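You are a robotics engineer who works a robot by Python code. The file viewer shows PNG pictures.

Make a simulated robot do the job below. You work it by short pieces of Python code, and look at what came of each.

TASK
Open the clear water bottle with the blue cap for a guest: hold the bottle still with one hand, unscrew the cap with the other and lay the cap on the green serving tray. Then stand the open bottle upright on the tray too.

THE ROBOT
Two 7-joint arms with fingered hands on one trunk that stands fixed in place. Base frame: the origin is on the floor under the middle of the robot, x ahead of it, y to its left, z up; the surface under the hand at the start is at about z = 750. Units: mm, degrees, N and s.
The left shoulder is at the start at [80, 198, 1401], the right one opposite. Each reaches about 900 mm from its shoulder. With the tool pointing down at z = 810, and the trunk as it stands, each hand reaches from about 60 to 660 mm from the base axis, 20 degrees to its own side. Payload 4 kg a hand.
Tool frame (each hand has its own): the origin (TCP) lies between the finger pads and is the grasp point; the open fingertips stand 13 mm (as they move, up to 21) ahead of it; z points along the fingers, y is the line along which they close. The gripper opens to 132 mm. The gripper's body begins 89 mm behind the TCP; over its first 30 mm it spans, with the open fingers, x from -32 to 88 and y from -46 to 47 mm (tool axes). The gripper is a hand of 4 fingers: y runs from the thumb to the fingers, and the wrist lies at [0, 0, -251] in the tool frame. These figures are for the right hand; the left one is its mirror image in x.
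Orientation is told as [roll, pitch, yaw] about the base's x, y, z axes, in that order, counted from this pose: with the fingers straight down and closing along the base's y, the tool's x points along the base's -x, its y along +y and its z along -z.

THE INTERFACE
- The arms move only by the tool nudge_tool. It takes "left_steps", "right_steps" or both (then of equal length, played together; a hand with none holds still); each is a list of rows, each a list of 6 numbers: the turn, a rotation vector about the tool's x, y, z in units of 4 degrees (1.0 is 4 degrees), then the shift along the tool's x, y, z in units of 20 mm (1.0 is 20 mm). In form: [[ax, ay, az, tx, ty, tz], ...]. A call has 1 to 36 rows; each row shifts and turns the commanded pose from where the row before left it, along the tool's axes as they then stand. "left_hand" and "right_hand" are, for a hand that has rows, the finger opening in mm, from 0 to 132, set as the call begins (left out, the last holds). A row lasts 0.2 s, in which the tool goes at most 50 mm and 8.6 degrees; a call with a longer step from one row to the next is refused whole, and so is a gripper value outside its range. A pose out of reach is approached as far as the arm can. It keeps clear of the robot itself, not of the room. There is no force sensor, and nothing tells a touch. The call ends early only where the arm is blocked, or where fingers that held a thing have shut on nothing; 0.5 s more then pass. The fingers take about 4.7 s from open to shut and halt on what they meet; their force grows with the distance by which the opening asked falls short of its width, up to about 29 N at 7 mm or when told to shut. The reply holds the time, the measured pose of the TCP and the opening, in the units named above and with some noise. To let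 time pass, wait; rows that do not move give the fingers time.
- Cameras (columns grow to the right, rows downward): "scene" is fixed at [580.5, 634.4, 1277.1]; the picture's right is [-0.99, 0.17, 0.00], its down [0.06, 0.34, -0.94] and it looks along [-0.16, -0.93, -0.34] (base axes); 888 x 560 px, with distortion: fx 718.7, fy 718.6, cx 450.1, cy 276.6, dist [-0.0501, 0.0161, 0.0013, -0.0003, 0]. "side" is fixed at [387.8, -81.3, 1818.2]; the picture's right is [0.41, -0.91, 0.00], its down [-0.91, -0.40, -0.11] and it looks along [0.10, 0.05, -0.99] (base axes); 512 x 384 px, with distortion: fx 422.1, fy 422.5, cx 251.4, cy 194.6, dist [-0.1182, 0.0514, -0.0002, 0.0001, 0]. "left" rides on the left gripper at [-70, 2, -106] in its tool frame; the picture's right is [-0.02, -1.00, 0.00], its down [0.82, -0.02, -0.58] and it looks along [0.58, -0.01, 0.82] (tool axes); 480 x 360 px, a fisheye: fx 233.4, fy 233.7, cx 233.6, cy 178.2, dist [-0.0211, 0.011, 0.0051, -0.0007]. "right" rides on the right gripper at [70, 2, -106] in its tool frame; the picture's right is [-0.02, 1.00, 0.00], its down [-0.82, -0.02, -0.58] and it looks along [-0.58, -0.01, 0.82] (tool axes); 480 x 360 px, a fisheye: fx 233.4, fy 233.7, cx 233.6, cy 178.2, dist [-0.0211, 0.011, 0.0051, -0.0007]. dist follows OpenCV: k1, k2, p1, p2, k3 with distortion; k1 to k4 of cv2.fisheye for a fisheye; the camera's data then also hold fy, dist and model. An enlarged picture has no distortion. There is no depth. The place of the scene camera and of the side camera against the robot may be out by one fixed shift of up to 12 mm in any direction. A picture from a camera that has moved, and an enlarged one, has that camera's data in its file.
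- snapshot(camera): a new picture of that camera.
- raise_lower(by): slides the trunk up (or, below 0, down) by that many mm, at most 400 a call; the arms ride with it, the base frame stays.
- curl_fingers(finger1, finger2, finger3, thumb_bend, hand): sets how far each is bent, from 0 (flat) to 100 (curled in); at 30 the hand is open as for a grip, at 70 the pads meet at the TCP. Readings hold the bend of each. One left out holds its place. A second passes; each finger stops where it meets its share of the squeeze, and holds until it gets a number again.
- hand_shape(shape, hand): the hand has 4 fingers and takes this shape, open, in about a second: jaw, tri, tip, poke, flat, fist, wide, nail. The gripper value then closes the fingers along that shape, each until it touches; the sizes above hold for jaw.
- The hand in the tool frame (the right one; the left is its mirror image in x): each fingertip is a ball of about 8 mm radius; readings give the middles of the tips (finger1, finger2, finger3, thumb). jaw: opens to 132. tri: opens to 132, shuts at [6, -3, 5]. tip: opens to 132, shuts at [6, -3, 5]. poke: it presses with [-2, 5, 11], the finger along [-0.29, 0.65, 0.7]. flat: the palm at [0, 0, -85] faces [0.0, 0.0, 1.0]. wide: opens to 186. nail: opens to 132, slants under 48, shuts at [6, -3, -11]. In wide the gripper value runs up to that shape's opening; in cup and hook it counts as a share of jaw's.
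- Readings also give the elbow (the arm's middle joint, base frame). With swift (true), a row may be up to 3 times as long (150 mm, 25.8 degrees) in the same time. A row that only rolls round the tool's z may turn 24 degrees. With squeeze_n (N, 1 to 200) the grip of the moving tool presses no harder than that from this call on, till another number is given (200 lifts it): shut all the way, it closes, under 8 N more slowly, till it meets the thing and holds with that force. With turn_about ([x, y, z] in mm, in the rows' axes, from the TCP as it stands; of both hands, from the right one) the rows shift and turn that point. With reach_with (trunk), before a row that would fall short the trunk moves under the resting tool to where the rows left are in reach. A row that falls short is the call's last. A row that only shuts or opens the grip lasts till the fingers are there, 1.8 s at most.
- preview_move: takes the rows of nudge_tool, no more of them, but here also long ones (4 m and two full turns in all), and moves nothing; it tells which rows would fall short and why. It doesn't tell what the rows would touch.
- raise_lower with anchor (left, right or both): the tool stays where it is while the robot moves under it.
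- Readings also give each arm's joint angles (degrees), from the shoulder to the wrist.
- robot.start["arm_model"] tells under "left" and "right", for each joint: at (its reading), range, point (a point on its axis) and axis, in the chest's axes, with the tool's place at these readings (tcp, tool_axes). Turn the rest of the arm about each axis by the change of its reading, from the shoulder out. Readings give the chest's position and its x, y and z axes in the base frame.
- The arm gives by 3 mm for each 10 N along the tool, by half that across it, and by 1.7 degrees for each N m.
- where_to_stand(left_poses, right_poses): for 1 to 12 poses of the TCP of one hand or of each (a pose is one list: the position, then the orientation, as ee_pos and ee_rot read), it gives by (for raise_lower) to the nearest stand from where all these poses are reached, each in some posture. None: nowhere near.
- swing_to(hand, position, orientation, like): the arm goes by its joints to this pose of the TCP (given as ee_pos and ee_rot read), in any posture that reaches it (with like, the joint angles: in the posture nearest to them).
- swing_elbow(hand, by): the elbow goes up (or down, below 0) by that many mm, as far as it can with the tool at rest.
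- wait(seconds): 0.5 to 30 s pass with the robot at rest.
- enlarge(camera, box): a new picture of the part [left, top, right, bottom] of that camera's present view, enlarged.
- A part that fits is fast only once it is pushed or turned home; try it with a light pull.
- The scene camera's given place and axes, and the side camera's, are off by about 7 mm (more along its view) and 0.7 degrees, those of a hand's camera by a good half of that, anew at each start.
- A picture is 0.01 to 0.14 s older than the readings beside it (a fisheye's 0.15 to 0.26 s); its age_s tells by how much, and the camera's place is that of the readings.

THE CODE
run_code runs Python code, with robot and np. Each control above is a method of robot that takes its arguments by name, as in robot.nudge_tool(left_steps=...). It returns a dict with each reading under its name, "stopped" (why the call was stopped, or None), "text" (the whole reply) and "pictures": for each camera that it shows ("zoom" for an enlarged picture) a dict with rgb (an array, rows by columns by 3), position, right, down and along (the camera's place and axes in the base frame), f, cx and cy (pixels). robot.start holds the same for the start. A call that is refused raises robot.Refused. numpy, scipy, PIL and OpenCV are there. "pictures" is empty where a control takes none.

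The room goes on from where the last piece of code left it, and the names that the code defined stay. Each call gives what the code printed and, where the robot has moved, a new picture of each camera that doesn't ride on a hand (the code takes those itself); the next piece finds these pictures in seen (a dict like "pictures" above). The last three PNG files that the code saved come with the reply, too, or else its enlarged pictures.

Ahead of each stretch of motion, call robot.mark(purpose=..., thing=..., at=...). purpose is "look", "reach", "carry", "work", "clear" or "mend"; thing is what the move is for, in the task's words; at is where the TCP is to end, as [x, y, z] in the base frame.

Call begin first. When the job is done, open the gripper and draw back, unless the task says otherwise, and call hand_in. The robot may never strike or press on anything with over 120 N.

Request:
begin()

```text
The code runs in /workdir/runs/start0.
time_s: 0.0
left_ee_pos: [624.9, 117.3, 1162.9]
left_ee_rot: [0.0, 0.0, 0.0]
left_grip_width: 131.8
left_shape: jaw
left_bend: [30.0, 30.0, 30.0, 30.0]
left_fingertips: [[-17.2, 73.9, 5.1], [18.0, 73.9, 5.3], [17.6, -74.2, 5.3], [-18.0, -73.7, 4.8]]
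left_joint angles: [-8.4, 34.2, 58.1, 25.8, 106.2, 163.4, -155.4]
left_elbow: [337.3, 158.0, 1305.1]
right_ee_pos: [457.4, -331.0, 1087.8]
right_ee_rot: [0.1, 0.0, -0.1]
right_grip_width: 131.7
right_shape: jaw
right_bend: [30.0, 30.0, 30.0, 30.0]
right_fingertips: [[17.9, 73.7, 5.3], [-17.7, 73.2, 4.9], [-18.3, -73.6, 4.7], [17.8, -73.8, 4.9]]
right_joint angles: [19.6, -20.9, 93.5, 45.6, 105.8, 163.9, -3.8]
right_elbow: [185.5, -235.8, 1229.9]
trunk travel left (down, up): [-811.0, 29.0]
chest position: [4.3, -0.8, 1401.2]
chest axes: [[1.0, -0.0002, -0.0027], [0.0002, 1.0, 0.0006], [0.0027, -0.0006, 1.0]]
at 0 s; pictures: scene, side
```

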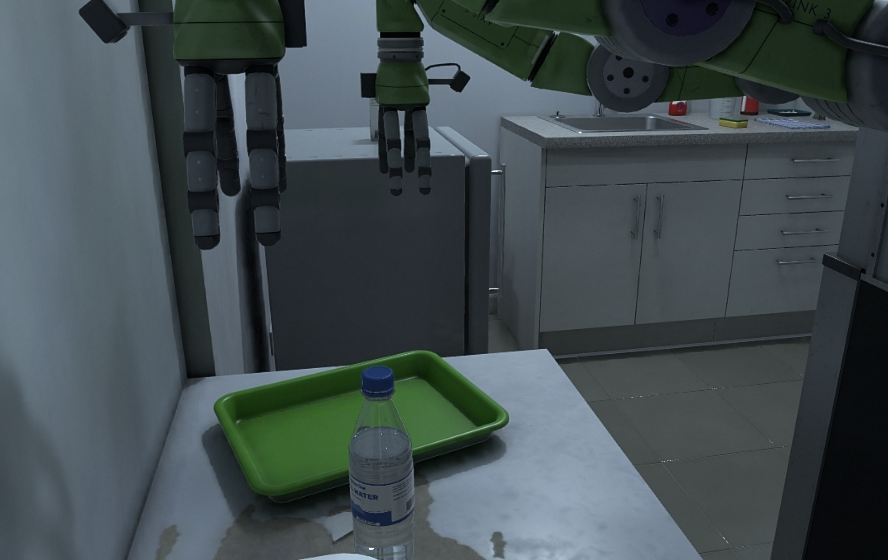

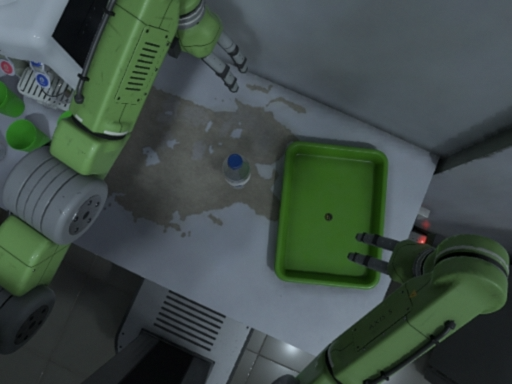

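```python
import numpy as np, cv2, json
from PIL import Image
print(robot.start.keys())
print(json.dumps(robot.start['arm_model'],default=str)[:5000])
pics={}
for c in ['left','right','scene','side']:
    r=robot.snapshot(camera=c)
    pics[c]=r['pictures'][c]
    print(c,{k:v for k,v in pics[c].items() if k!='rgb'})
Image.fromarray(np.hstack([pics['left']['rgb'],pics['right']['rgb']])).resize((1920,720)).save('hands.png')
z=robot.enlarge(camera='scene',box=[280,340,480,560]); Image.fromarray(z['pictures']['zoom']['rgb']).save('z1.png'); z1=z['pictures']['zoom']
print({k:v for k,v in z1.items() if k!='rgb'}, z1['rgb'].shape)
z=robot.enlarge(camera='side',box=[190,110,430,310]); Image.fromarray(z['pictures']['zoom']['rgb']).save('z2.png'); z2=z['pictures']['zoom']
print({k:v for k,v in z2.items() if k!='rgb'}, z2['rgb'].shape)
```

```text
dict_keys(['stopped', 'text', 'time_s', 'left_ee_pos', 'left_ee_rot', 'left_grip_width', 'left_shape', 'left_bend', 'left_fingertips', 'left_joint angles', 'left_elbow', 'right_ee_pos', 'right_ee_rot', 'right_grip_width', 'right_shape', 'right_bend', 'right_fingertips', 'right_joint angles', 'right_elbow', 'trunk travel left (down, up)', 'chest position', 'chest axes', 'pictures', 'arm_model'])
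{"left": {"at": [-8.36, 34.18, 58.1, 25.75, 106.24, 163.4, -155.4], "range": [[-107.0, 107.0], [-66.0, 124.0], [-26.0, 95.0], [2.0, 147.0], [-164.0, 164.0], [-164.0, 164.0], [-172.0, 172.0]], "point": [[75.9, 198.4, 100.3], [76.2, 198.3, 0.2], [169.9, 184.5, -138.4], [334.4, 160.4, -95.3], [436.4, 145.4, -80.9], [617.3, 118.8, 17.1], [617.6, 118.8, -52.9]], "axis": [[-0.0027, 0.0006, 1.0], [-0.1454, -0.9894, 0.0002], [-0.1454, -0.9894, 0.0002], [-0.1454, -0.9894, 0.0002], [-0.872, 0.1281, -0.4725], [-0.7896, 0.3608, 0.4964], [-0.0046, 0.0005, 1.0]], "slides": [false, false, false, false, false, false, false], "tcp": [618.5, 118.7, -234.2], "tool_axes": [[-1.0, 0.0002, -0.0046], [0.0002, 1.0, -0.0005], [0.0046, -0.0005, -1.0]]}, "right": {"at": [19.63, -20.87, 93.48, 45.57, 105.82, 163.93, -3.79], "range": [[-107.0, 107.0], [-66.0, 124.0], [-26.0, 95.0], [2.0, 147.0], [-164.0, 164.0], [-164.0, 164.0], [-172.0, 172.0]], "point": [[75.9, -196.7, 100.5], [76.2, -196.7, 0.5], [20.3, -176.7, -156.6], [181.4, -234.2, -172.0], [278.5, -268.8, -157.3], [450.5, -330.2, -58.8], [450.8, -330.2, -128.8]], "axis": [[0.0027, -0.0006, -1.0], [-0.3359, -0.9419, -0.0004], [-0.3359, -0.9419, -0.0004], [-0.3359, -0.9419, -0.0004], [0.8289, -0.2958, 0.4747], [0.8665, -0.0582, -0.4957], [0.0051, -0.0005, -1.0]], "slides": [false, false, false, false, false, false, false], "tcp": [451.8, -330.3, -310.2], "tool_axes": [[-1.0, 0.0008, -0.0051], [0.0008, 1.0, -0.0004], [0.0051, -0.0005, -1.0]]}}
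left {'position': array([ 694.9,  118.1, 1270.7]), 'right': array([ 2.420e-02, -9.997e-01,  6.000e-04]), 'down': array([-0.8163, -0.0194,  0.5773]), 'along': array([-0.5772, -0.0145, -0.8165]), 'f': 233.4, 'cx': 233.6, 'cy': 178.2, 'fy': 233.7, 'dist': array([-0.0211,  0.011 ,  0.0051, -0.0007]), 'model': 'fisheye', 'age_s': 0.242}
right {'position': array([ 388.3, -328.7, 1195.8]), 'right': array([0.0259, 0.9997, 0.001 ]), 'down': array([ 0.8163, -0.0217,  0.5771]), 'along': array([ 0.5769, -0.0141, -0.8166]), 'f': 233.4, 'cx': 233.6, 'cy': 178.2, 'fy': 233.7, 'dist': array([-0.0211,  0.011 ,  0.0051, -0.0007]), 'model': 'fisheye', 'age_s': 0.233}
scene {'position': array([ 580.5,  634.4, 1277.1]), 'right': array([-0.9851,  0.1718,  0.    ]), 'down': array([ 0.0586,  0.3363, -0.9399]), 'along': array([-0.1615, -0.926 , -0.3414]), 'f': 718.7, 'cx': 450.1, 'cy': 276.6, 'fy': 718.6, 'dist': array([-0.0501,  0.0161,  0.0013, -0.0003,  0.    ]), 'model': 'radial', 'age_s': 0.02}
side {'position': array([ 387.8,  -81.3, 1818.2]), 'right': array([ 0.405 , -0.9143,  0.    ]), 'down': array([-0.9083, -0.4024, -0.1141]), 'along': array([ 0.1044,  0.0462, -0.9935]), 'f': 422.1, 'cx': 251.4, 'cy': 194.6, 'fy': 422.5, 'dist': array([-1.182e-01,  5.140e-02, -2.000e-04,  1.000e-04,  0.000e+00]), 'model': 'radial', 'age_s': 0.039}
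{'position': array([ 580.5,  634.4, 1277.1]), 'right': array([-0.9851,  0.1718,  0.    ]), 'down': array([ 0.0586,  0.3363, -0.9399]), 'along': array([-0.1615, -0.926 , -0.3414]), 'f': 1817.4, 'cx': 622.7, 'cy': -160.5, 'age_s': 0.02} (562, 888, 3)
{'position': array([ 387.8,  -81.3, 1818.2]), 'right': array([ 0.405 , -0.9143,  0.    ]), 'down': array([-0.9083, -0.4024, -0.1141]), 'along': array([ 0.1044,  0.0462, -0.9935]), 'f': 789.9, 'cx': 142.1, 'cy': 162.0, 'age_s': 0.039} (384, 512, 3)
at 0 s; pictures: hands.png, z1.png, z2.png
```

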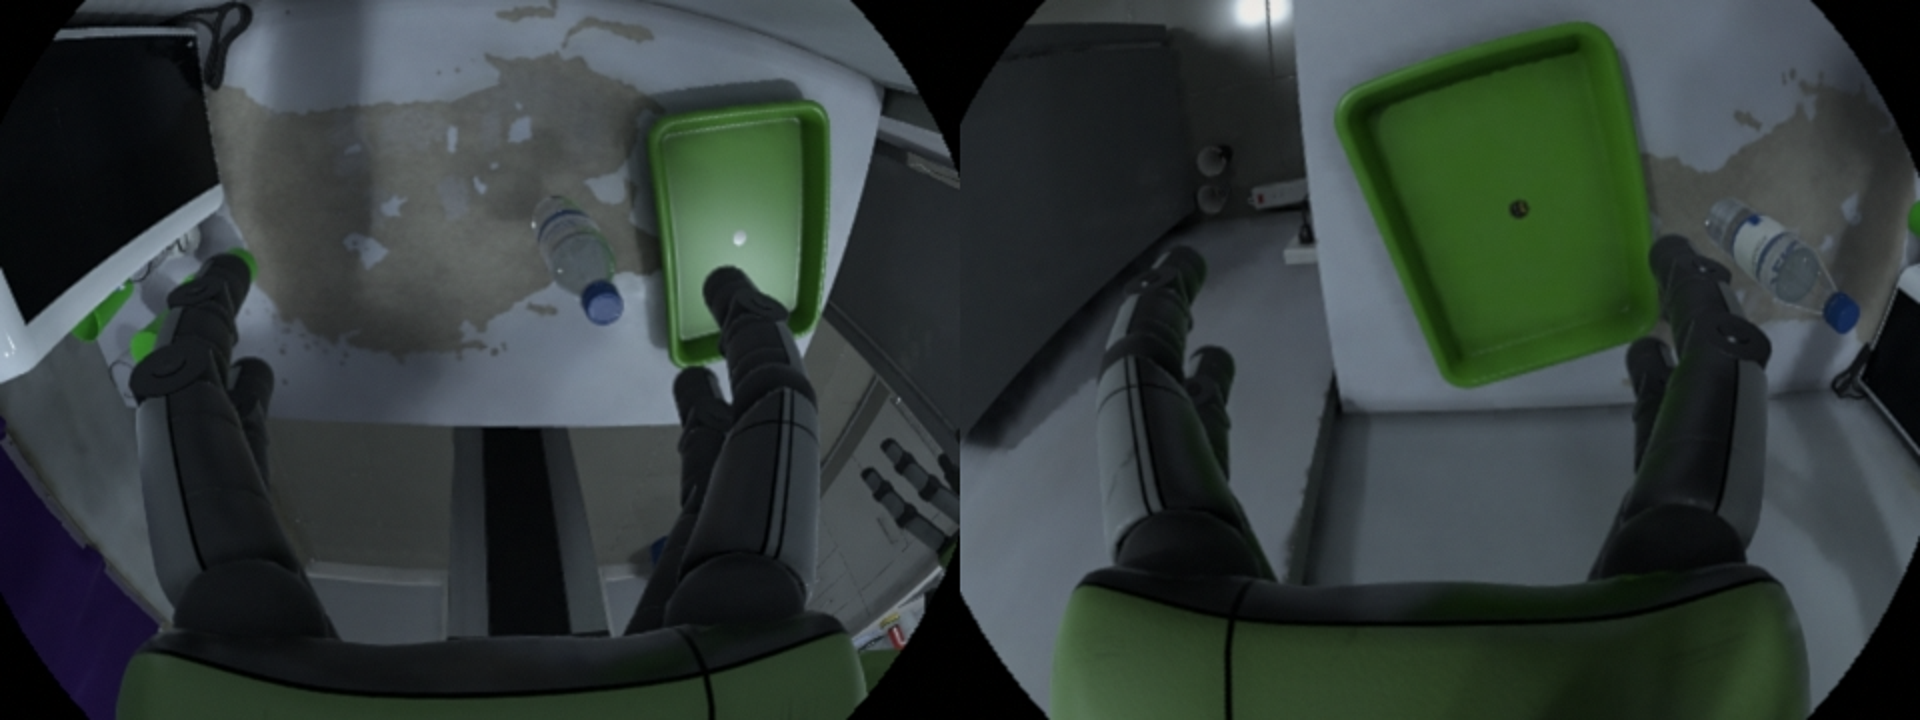

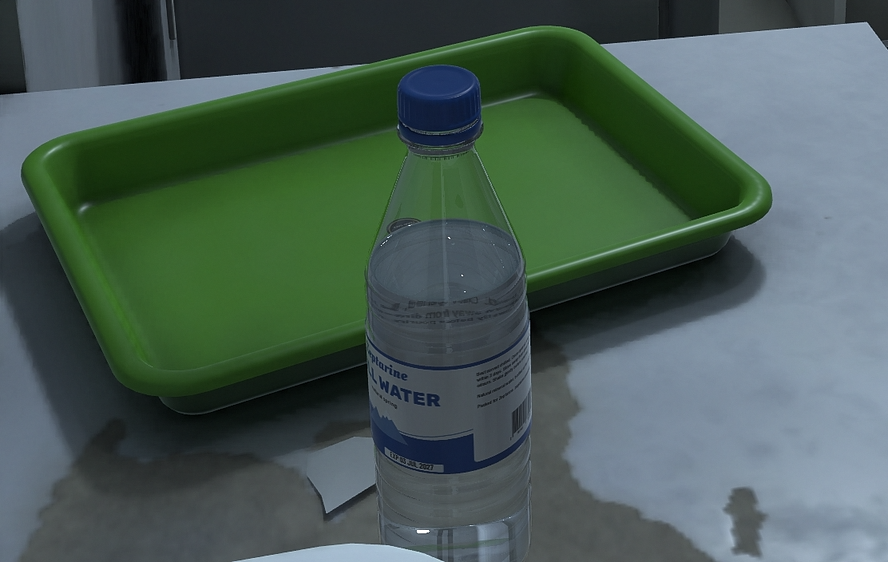

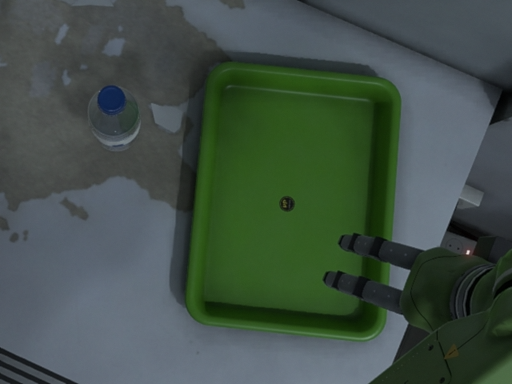

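```python
def ray(p,u,v):
    fy=p.get('fy',p['f'])
    K=np.array([[p['f'],0,p['cx']],[0,fy,p['cy']],[0,0,1.]])
    pt=np.array([[[u,v]]],float)
    if p.get('model')=='fisheye':
        xy=cv2.fisheye.undistortPoints(pt,K,np.array(p['dist'],float))[0,0]
    elif p.get('model')=='radial':
        xy=cv2.undistortPoints(pt,K,np.array(p['dist'],float))[0,0]
    else:
        xy=np.array([(u-p['cx'])/p['f'],(v-p['cy'])/fy])
    d=xy[0]*np.array(p['right'])+xy[1]*np.array(p['down'])+np.array(p['along'])
    return np.array(p['position'],float), d/np.linalg.norm(d)
def onz(p,u,v,z):
    o,d=ray(p,u,v); return o+d*(z-o[2])/d[2]
def tri(rays):
    A=np.zeros((3,3));b=np.zeros(3)
    for o,d in rays:
        M=np.eye(3)-np.outer(d,d);A+=M;b+=M@o
    x=np.linalg.solve(A,b)
    return x,[round(float(np.linalg.norm((np.eye(3)-np.outer(d,d))@(x-o))),1) for o,d in rays]
def proj(p,X):
    X=np.atleast_2d(np.array(X,float))-np.array(p['position'])
    c=np.stack([X@np.array(p['right']),X@np.array(p['down']),X@np.array(p['along'])],1)
    fy=p.get('fy',p['f'])
    K=np.array([[p['f'],0,p['cx']],[0,fy,p['cy']],[0,0,1.]])
    if p.get('model')=='fisheye':
        return cv2.fisheye.projectPoints(c[None],np.zeros(3),np.zeros(3),K,np.array(p['dist'],float))[0].reshape(-1,2)
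    d=np.array(p['dist'],float) if p.get('model')=='radial' else np.zeros(5)
    return cv2.projectPoints(c,np.zeros(3),np.zeros(3),K,d)[0].reshape(-1,2)
def zoom(cam,box,name=None,scale=1,gain=1.0):
    z=robot.enlarge(camera=cam,box=[int(b) for b in box])['pictures']['zoom']
    if name:
        im=Image.fromarray(np.clip(z['rgb'].astype(float)*gain,0,255).astype(np.uint8))
        if scale!=1: im=im.resize((int(im.width*scale),int(im.height*scale)),Image.LANCZOS)
        im.save(name)
    return z
np.set_printoptions(precision=1,suppress=True)
za=zoom('side',[206,143,270,191],'a.png',2,1.4)
zb=zoom('left',[250,88,350,172],'b.png',2,1.4)
zc=zoom('right',[360,88,470,172],'c.png',2,1.4)
for z in (za,zb,zc): print({k:v for k,v in z.items() if k!='rgb'}, z['rgb'].shape)
```

```text
{'position': array([ 387.8,  -81.3, 1818.2]), 'right': array([ 0.4, -0.9,  0. ]), 'down': array([-0.9, -0.4, -0.1]), 'along': array([ 0.1,  0. , -1. ]), 'f': 3366.1, 'cx': 363.2, 'cy': 412.3, 'age_s': 0.039} (384, 512, 3)
{'position': array([ 694.9,  118.1, 1270.7]), 'right': array([ 0., -1.,  0.]), 'down': array([-0.8, -0. ,  0.6]), 'along': array([-0.6, -0. , -0.8]), 'f': 937.3, 'cx': -66.1, 'cy': 463.6, 'age_s': 0.242} (480, 480, 3)
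{'position': array([ 388.3, -328.7, 1195.8]), 'right': array([0., 1., 0.]), 'down': array([ 0.8, -0. ,  0.6]), 'along': array([ 0.6, -0. , -0.8]), 'f': 409.7, 'cx': -248.4, 'cy': 384.6, 'age_s': 0.233} (480, 480, 3)
at 0 s; pictures: a.png, b.png, c.png
```

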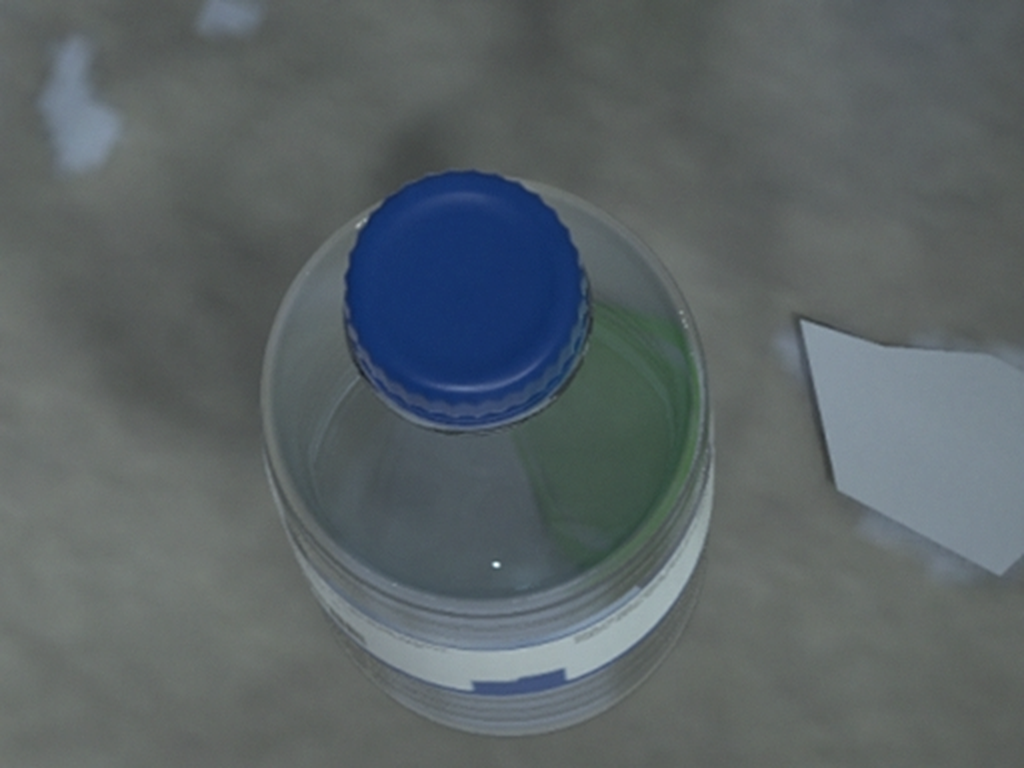

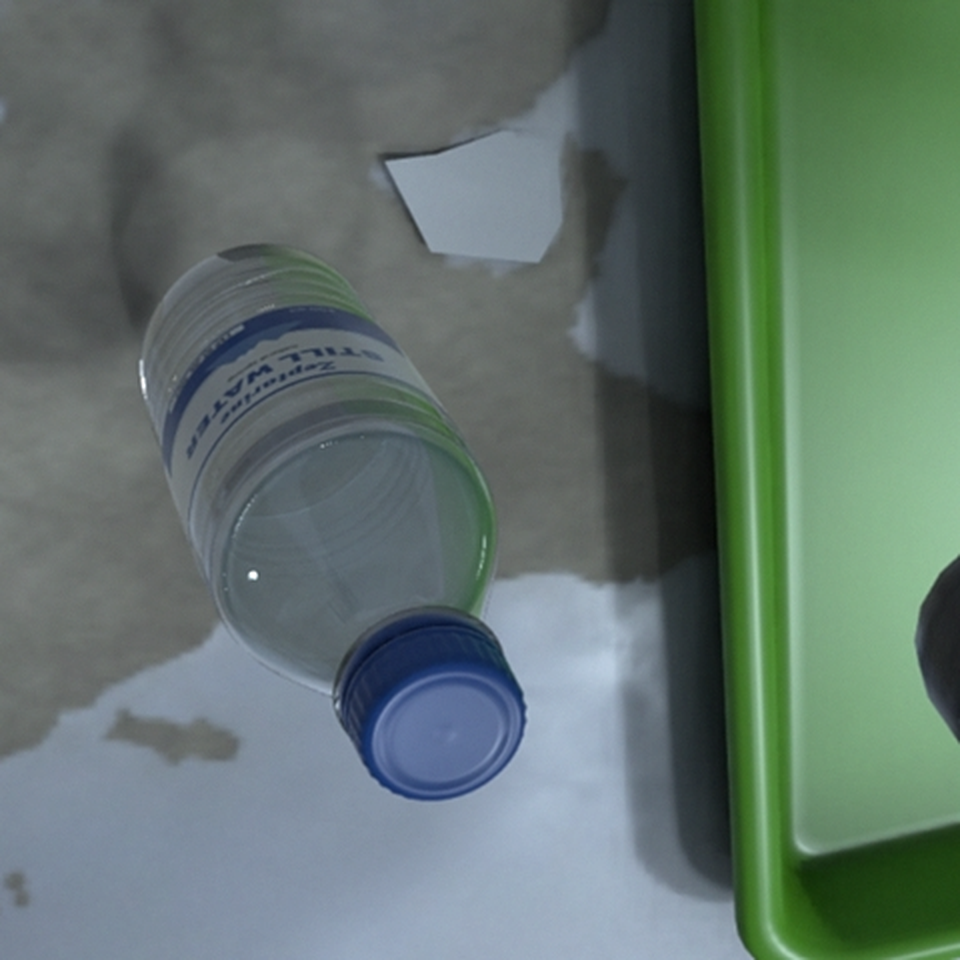

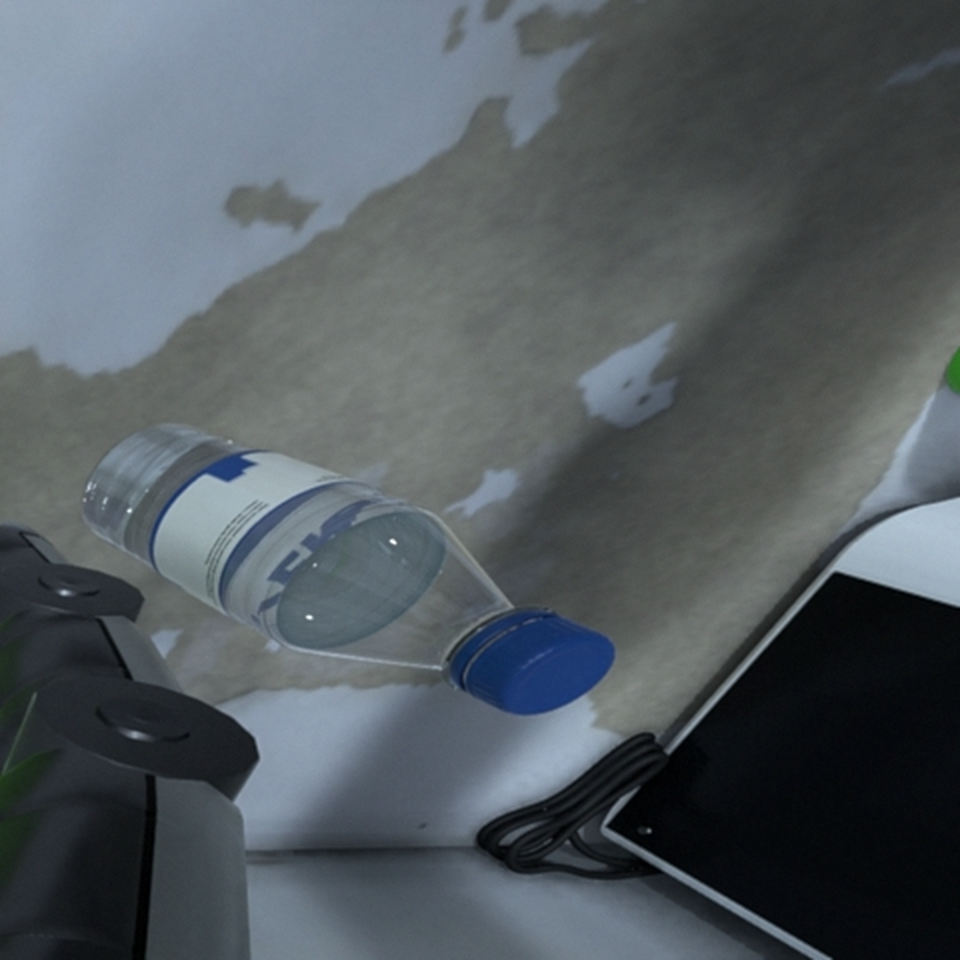

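```python
zd=zoom('scene',[330,355,430,435],'d.png',1,1.5)
R=[ray(za,464/2,280/2),ray(zb,446/2,734/2),ray(zc,556/2,677/2),ray(z1,438,82)]
print('cap top',tri(R)); print(tri(R[1:3]));print(tri([R[0],R[3]]))
# table features
R=[ray(za,1003/2,574/2),ray(zb,541/2,262/2)]
print('flake',tri(R))
R=[ray(za,802/2,320/2),ray(zb,386/2,160/2),ray(z1,326,513)]
print('flake tip',tri(R))
R=[ray(z2,74,209),ray(zb,175/2,738/2),ray(zc,268/2,205/2),ray(z1,744,521)]
print('stain',tri(R), tri(R[1:3]))
for r in R: 
    o,d=r; print(o+d*(750-o[2])/d[2])
R=[ray(z2,287,203),ray(pics['left'],740/2,238/2),ray(pics['right'],(1519-960)/2,209/2)]
print('tray mark',tri(R),tri(R[1:3]))
for nm,(u,v) in dict(a=(212,62),b=(402,78),c=(385,342),d=(184,322)).items(): print(nm,onz(z2,u,v,785))
for nm,(u,v) in dict(a=(224,87),b=(374,101),c=(357,316),d=(205,301)).items(): print(nm,onz(z2,u,v,753))
s=pics['side']
for nm,(u,v,z) in dict(wall1=(437,157,750),wall2=(250,72,750),front1=(250,323,750),front2=(90,252,750),cup=(22,133,830),basket=(70,105,780),mw=(85,70,750)).items(): print(nm,onz(s,u,v,z))
ze=zoom('side',[0,0,240,180],'e.png',2,1.4)
zf=zoom('right',[260,85,300,125],'f.png',1,1.4)
```

```text
cap top (array([531.6,  13.5, 960. ]), [5.5, 10.8, 4.0, 12.9])
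(array([524.8,   5.9, 964.3]), [0.2, 0.2])
(array([536.9,  18.1, 955.5]), [7.0, 7.0])
flake (array([555. , -59.3, 767.9]), [4.1, 4.1])
flake tip (array([585.1, -14.2, 744. ]), [6.5, 11.9, 12.7])
stain (array([407.4,  20.4, 742.9]), [7.5, 10.9, 4.6, 14.5]) (array([402.9,  13.5, 751. ]), [0.4, 0.4])
[404.3  26.6 750. ]
[402.7  13.1 750. ]
[402.6  14.5 750. ]
[424.6  35.5 750. ]
tray mark (array([ 527.3, -238.8,  755. ]), [6.0, 4.6, 3.5]) (array([ 526.7, -242.5,  754.7]), [2.4, 2.4])
a [657.1 -64.2 785. ]
b [ 739.7 -304.3  785. ]
c [ 410.1 -412.3  785. ]
d [ 328.8 -166.5  785. ]
a [640.  -92.6 753. ]
b [ 705.2 -288.1  753. ]
c [ 427.1 -376.   753. ]
d [ 363.4 -183.7  753. ]
wall1 [ 789.  -438.2  750. ]
wall2 [798.5 104.7 750. ]
front1 [ 205.  -158.5  750. ]
front2 [198.1 285.7 750. ]
cup [401.5 547.8 830. ]
basket [520.1 494.3 780. ]
mw [627.9 518.6 750. ]
at 0 s; pictures: d.png, e.png, f.png
```

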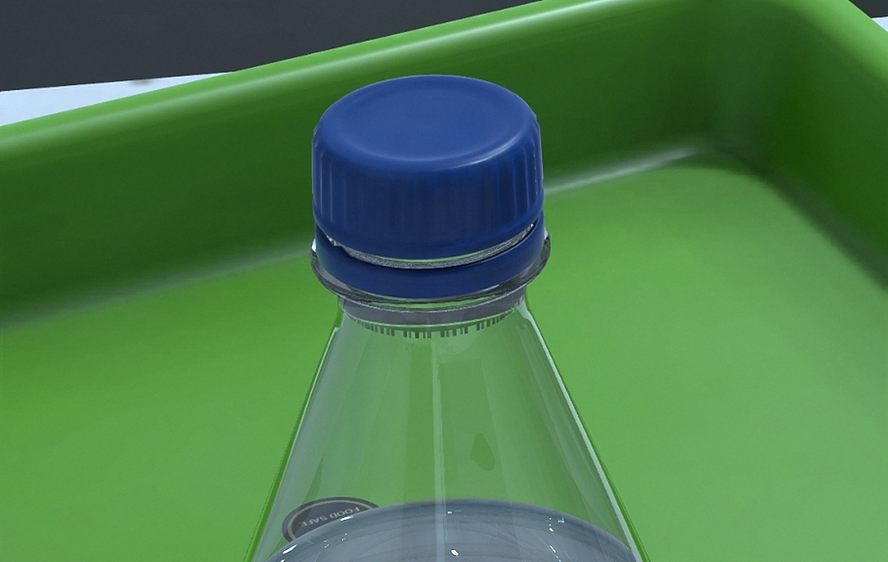

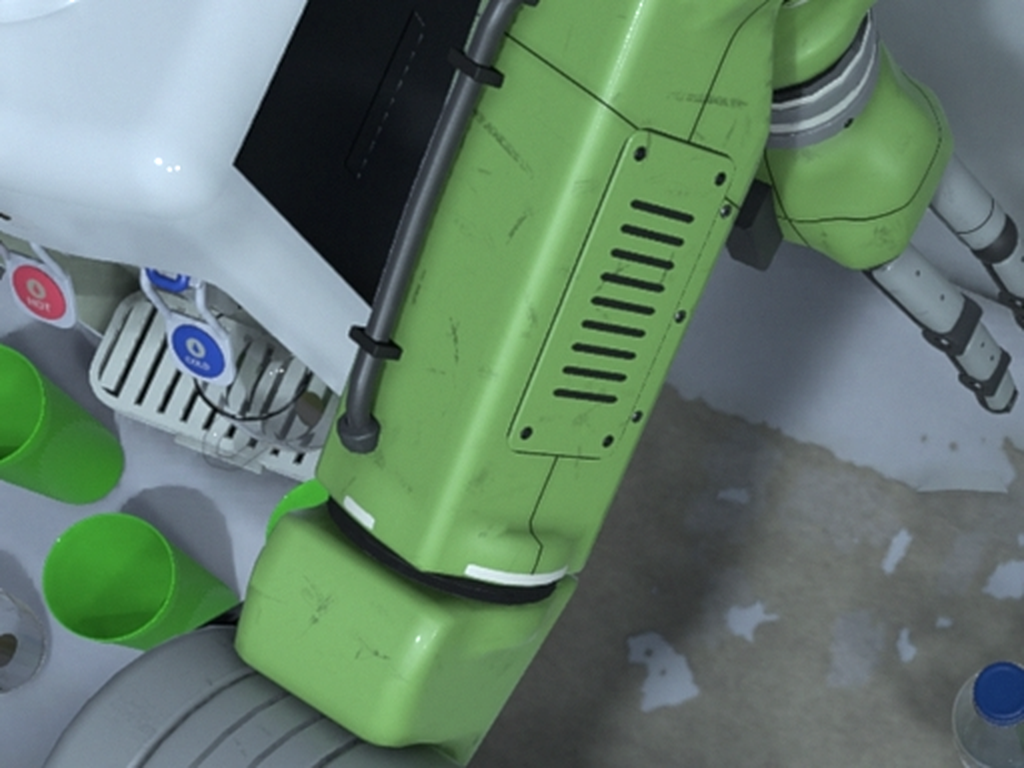

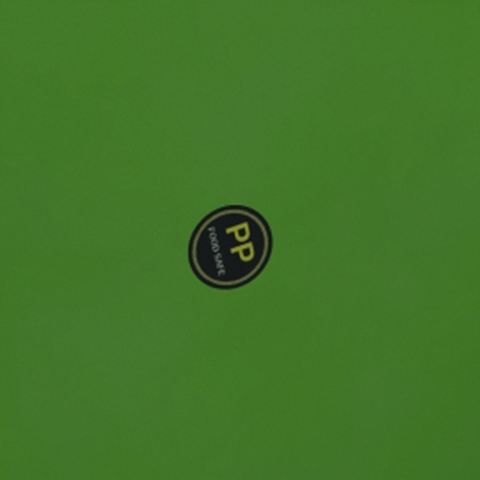

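```python
CAP=np.array([524.8,5.9,964.3])
print(zd['f'], proj(zd,CAP))
dist=(CAP-zd['position'])@zd['along']; print(dist, 232/zd['f']*dist, 240/zd['f']*dist)
zg=zoom('scene',[150,50,330,260],'g.png',1,2.2)
zh=zoom('side',[335,215,455,305],'h.png',2,2.0)
zi=zoom('left',[415,205,480,290],'i.png',2,2.2)
```

```text
5025.3 [[552.9  23.3]]
697.77647 32.21382624718922 33.324647841919884
at 0 s; pictures: g.png, h.png, i.png
```

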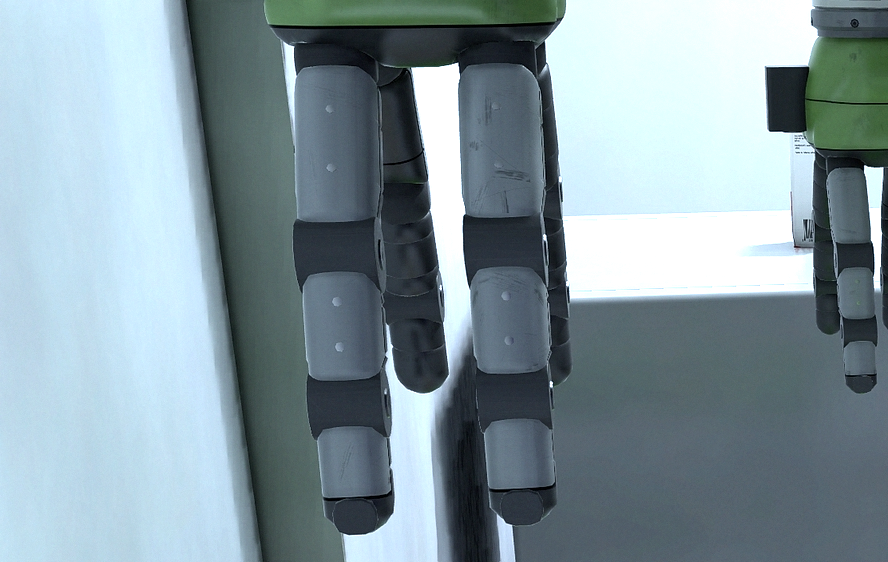

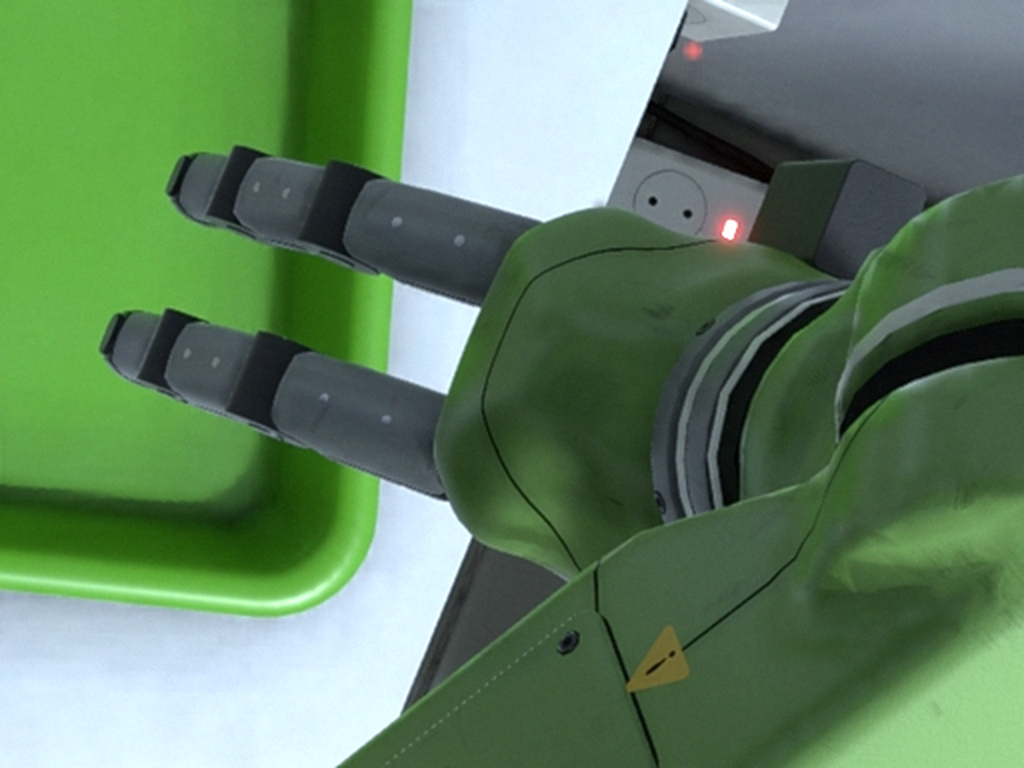

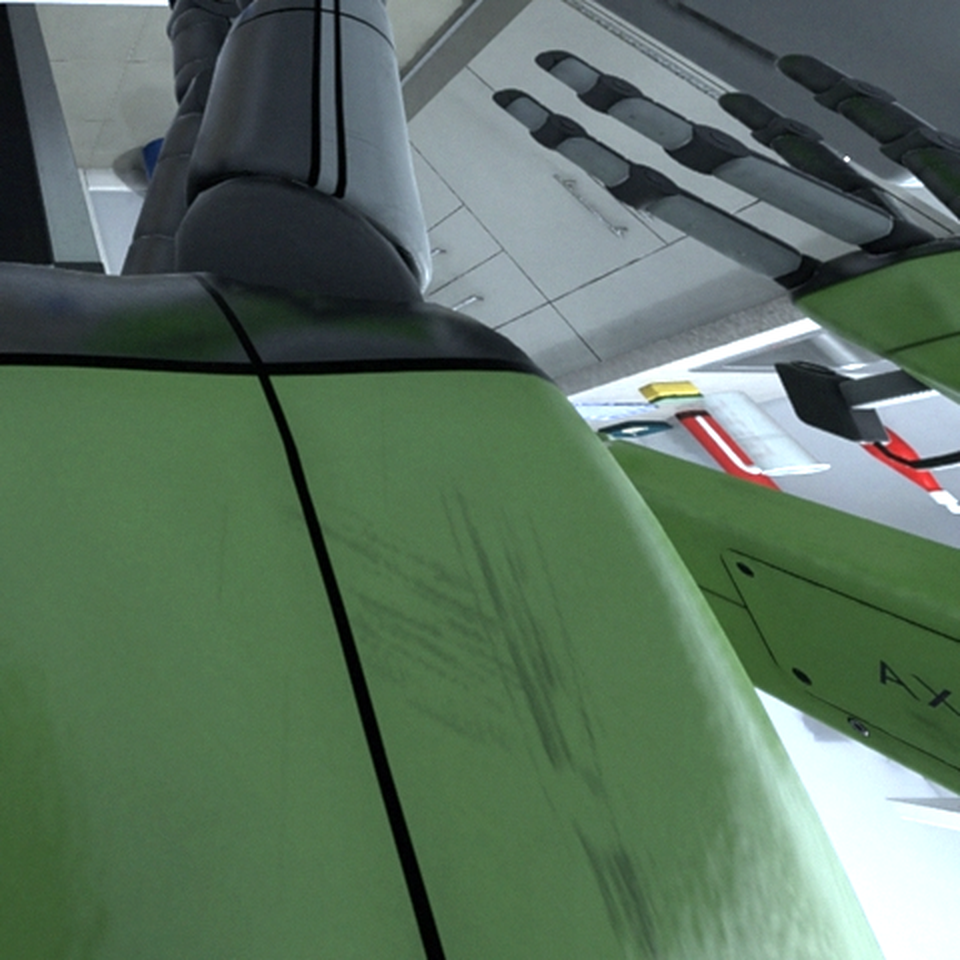

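```python
from scipy.spatial.transform import Rotation as Rot, Slerp
from scipy.optimize import least_squares
R0=np.diag([-1.,1,-1])
def rpy2R(r): return Rot.from_euler('xyz',r,degrees=True).as_matrix()@R0
def R2rpy(R): return Rot.from_matrix(R@R0.T).as_euler('xyz',degrees=True)
S=robot.start
def pose(r,h): return np.array(r[h+'_ee_pos'],float), rpy2R(r[h+'_ee_rot'])
def tips(r,h):
    p,R=pose(r,h); return p+np.array(r[h+'_fingertips'])@R.T
print(proj(zg,tips(S,'left')),proj(zg,tips(S,'right')))
print(proj(zh,tips(S,'right'))*2, proj(ze,tips(S,'left'))*2)
print(proj(zi,tips(S,'right'))*2)
AM=S['arm_model']
def fk(h,q,chest=None):
    m=AM[h]; Rr=np.eye(3); t=np.zeros(3); pts=[]
    for i in range(7):
        a=np.array(m['axis'][i]); a/=np.linalg.norm(a); p=np.array(m['point'][i])
        pts.append(Rr@p+t)
        Ri=Rot.from_rotvec(a*np.radians(q[i]-m['at'][i])).as_matrix()
        t=Rr@(p-Ri@p)+t; Rr=Rr@Ri
    C=np.array(S['chest axes']).T; c=np.array(S['chest position'] if chest is None else chest)
    return c+C@(Rr@np.array(m['tcp'])+t), C@Rr@np.array(m['tool_axes']).T, np.array([c+C@p for p in pts])
for h in ('left','right'):
    p,R,pts=fk(h,S[h+'_joint angles']); print(p,R2rpy(R),pts)
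L=pics['left']
for nm,(u,v,z) in dict(disp_back=(197,35,750),disp_front=(222,200,750),cup=(258,268,750),cup2=(258,268,850)).items(): print(nm,onz(L,u/2,v/2,z))
print('cup3 side',onz(ze,305/2,490/2,850),onz(ze,305/2,490/2,800))
```

```text
[[415.7 462.9]
 [570.2 456.8]
 [588.  330.3]
 [468.7 333.2]] [[973.3 346.4]
 [899.8 348. ]
 [867.  292.3]
 [931.8 290.5]]
[[173.5 344.4]
 [239.4 191.9]
 [881.4 472.3]
 [820.5 631.2]] [[ 712.3  178.7]
 [ 675.6  253.9]
 [1007.6  395. ]
 [1042.4  316.7]]
[[507.5  96.5]
 [552.2  60.2]
 [793.4  63.6]
 [733.3 100.1]]
[ 622.4  117.7 1165.8] [ 0.  -0.2 -0. ] [[  80.5  197.5 1501.4]
 [  80.5  197.5 1401.3]
 [ 173.9  183.7 1262.5]
 [ 338.5  159.4 1305.2]
 [ 440.5  144.3 1319.4]
 [ 621.5  117.5 1417.1]
 [ 621.7  117.6 1347.1]]
[ 455.2 -331.  1089.7] [-0.  -0.1 -0. ] [[  80.4 -197.6 1501.4]
 [  80.5 -197.5 1401.4]
 [  24.1 -177.4 1244.5]
 [ 185.1 -234.8 1228.6]
 [ 282.3 -269.4 1243. ]
 [ 454.5 -330.8 1341.1]
 [ 454.7 -330.8 1271.1]]
disp_back [770.  429.4 750. ]
disp_front [557.7 419.9 750. ]
cup [461.1 384.6 750. ]
cup2 [506.  333.4 850. ]
cup3 side [489.6 454.7 850. ] [494.8 482.4 800. ]
at 0 s; pictures: none, as the robot has not moved
```

```python
def adj(p,x):
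    q=dict(p); Rr=Rot.from_rotvec(np.radians(x[3:6])).as_matrix()
    q['position']=np.array(p['position'])+x[:3]
    for k in ('right','down','along'): q[k]=Rr@np.array(p[k])
    return q
tl=tips(S,'left'); tr=tips(S,'right')
obs=[(zg,tl[0],(358,500)),(zg,tl[1],(522,492)),(zg,tl[3],(421,367)),(zg,tr[1],(861,378)),(zg,tr[2],(828,321)),(zd,CAP,(427,122)),(z1,[402.9,13.5,751],(744,521)),(zd,[526.7,-242.5,754.7],(336,525))]
def fitcam(obs):
    def res(x):
        r=[]
        for p,X,uv in obs:
            o,d=ray(adj(p,x),*uv); e=np.array(X)-o; r+=list((e-d*(e@d))/1.5)
        return np.array(r+list(x[:3]/9)+list(x[3:]/0.7))
    s=least_squares(res,np.zeros(6)); print(s.x, (res(s.x)[:-6]*1.5).reshape(-1,3)); return s.x
xs=fitcam(obs)
obs2=[(zh,tr[0],(130,342)),(zh,tr[1],(196,186)),(ze,tl[2],(994,388)),(za,CAP,(232,140)),(z2,[402.9,13.5,751],(74,209)),(z2,[526.7,-242.5,754.7],(287,203))]
obs2=[(p,X,(uv[0]/2,uv[1]/2)) if i<3 else (p,X,uv) for i,(p,X,uv) in enumerate(obs2)]
xd=fitcam(obs2)
def circ(c,r,n=72): 
    a=np.linspace(0,2*np.pi,n); return np.array(c)+np.stack([r*np.cos(a),r*np.sin(a),0*a],1)
def overlay(p,curves,name,scale=1,gain=1.5):
    im=cv2.resize(np.clip(p['rgb']*float(gain),0,255).astype(np.uint8),None,fx=scale,fy=scale,interpolation=cv2.INTER_CUBIC)
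    for c in curves:
        uv=(proj(p,c)+0.5)*scale-0.5
        for u in uv: cv2.circle(im,(int(round(u[0])),int(round(u[1]))),1,(255,40,40),-1)
    Image.fromarray(im).save(name)
x,y=CAP[:2]
cs=[circ([x,y,963],16),circ([x,y,949],16),circ([x,y,943],16.7),circ([x,y,885],32.5),circ([x,y,845],32.5),circ([x,y,800],32.5),circ([x,y,755],32.5)]
overlay(adj(z1,xs),cs,'o1.png',1.5)
overlay(adj(zd,xs),cs,'o2.png',1.5)
overlay(zb,cs,'o3.png',2)
```

```text
[-3.7 -7.4  0.8 -0.7  0.6 -0.9] [[-0.2 -0.   0. ]
 [ 1.   0.2 -0.4]
 [ 0.6 -0.1  0.6]
 [ 0.1  0.1 -0.5]
 [-0.3  0.1 -0.6]
 [-1.6  0.3 -0.4]
 [ 0.  -0.3  0.3]
 [ 0.3 -0.6  0.9]]
[ 5.8 -3.3 -2.7 -0.5  0.4  0.6] [[ 0.8  0.2  0. ]
 [ 0.2 -0.5  0.1]
 [ 0.9  1.6  0.6]
 [-1.9 -2.1 -0.5]
 [ 1.1 -0.3 -0. ]
 [-0.9  1.1 -0.3]]
at 0 s; pictures: o1.png, o2.png, o3.png
```

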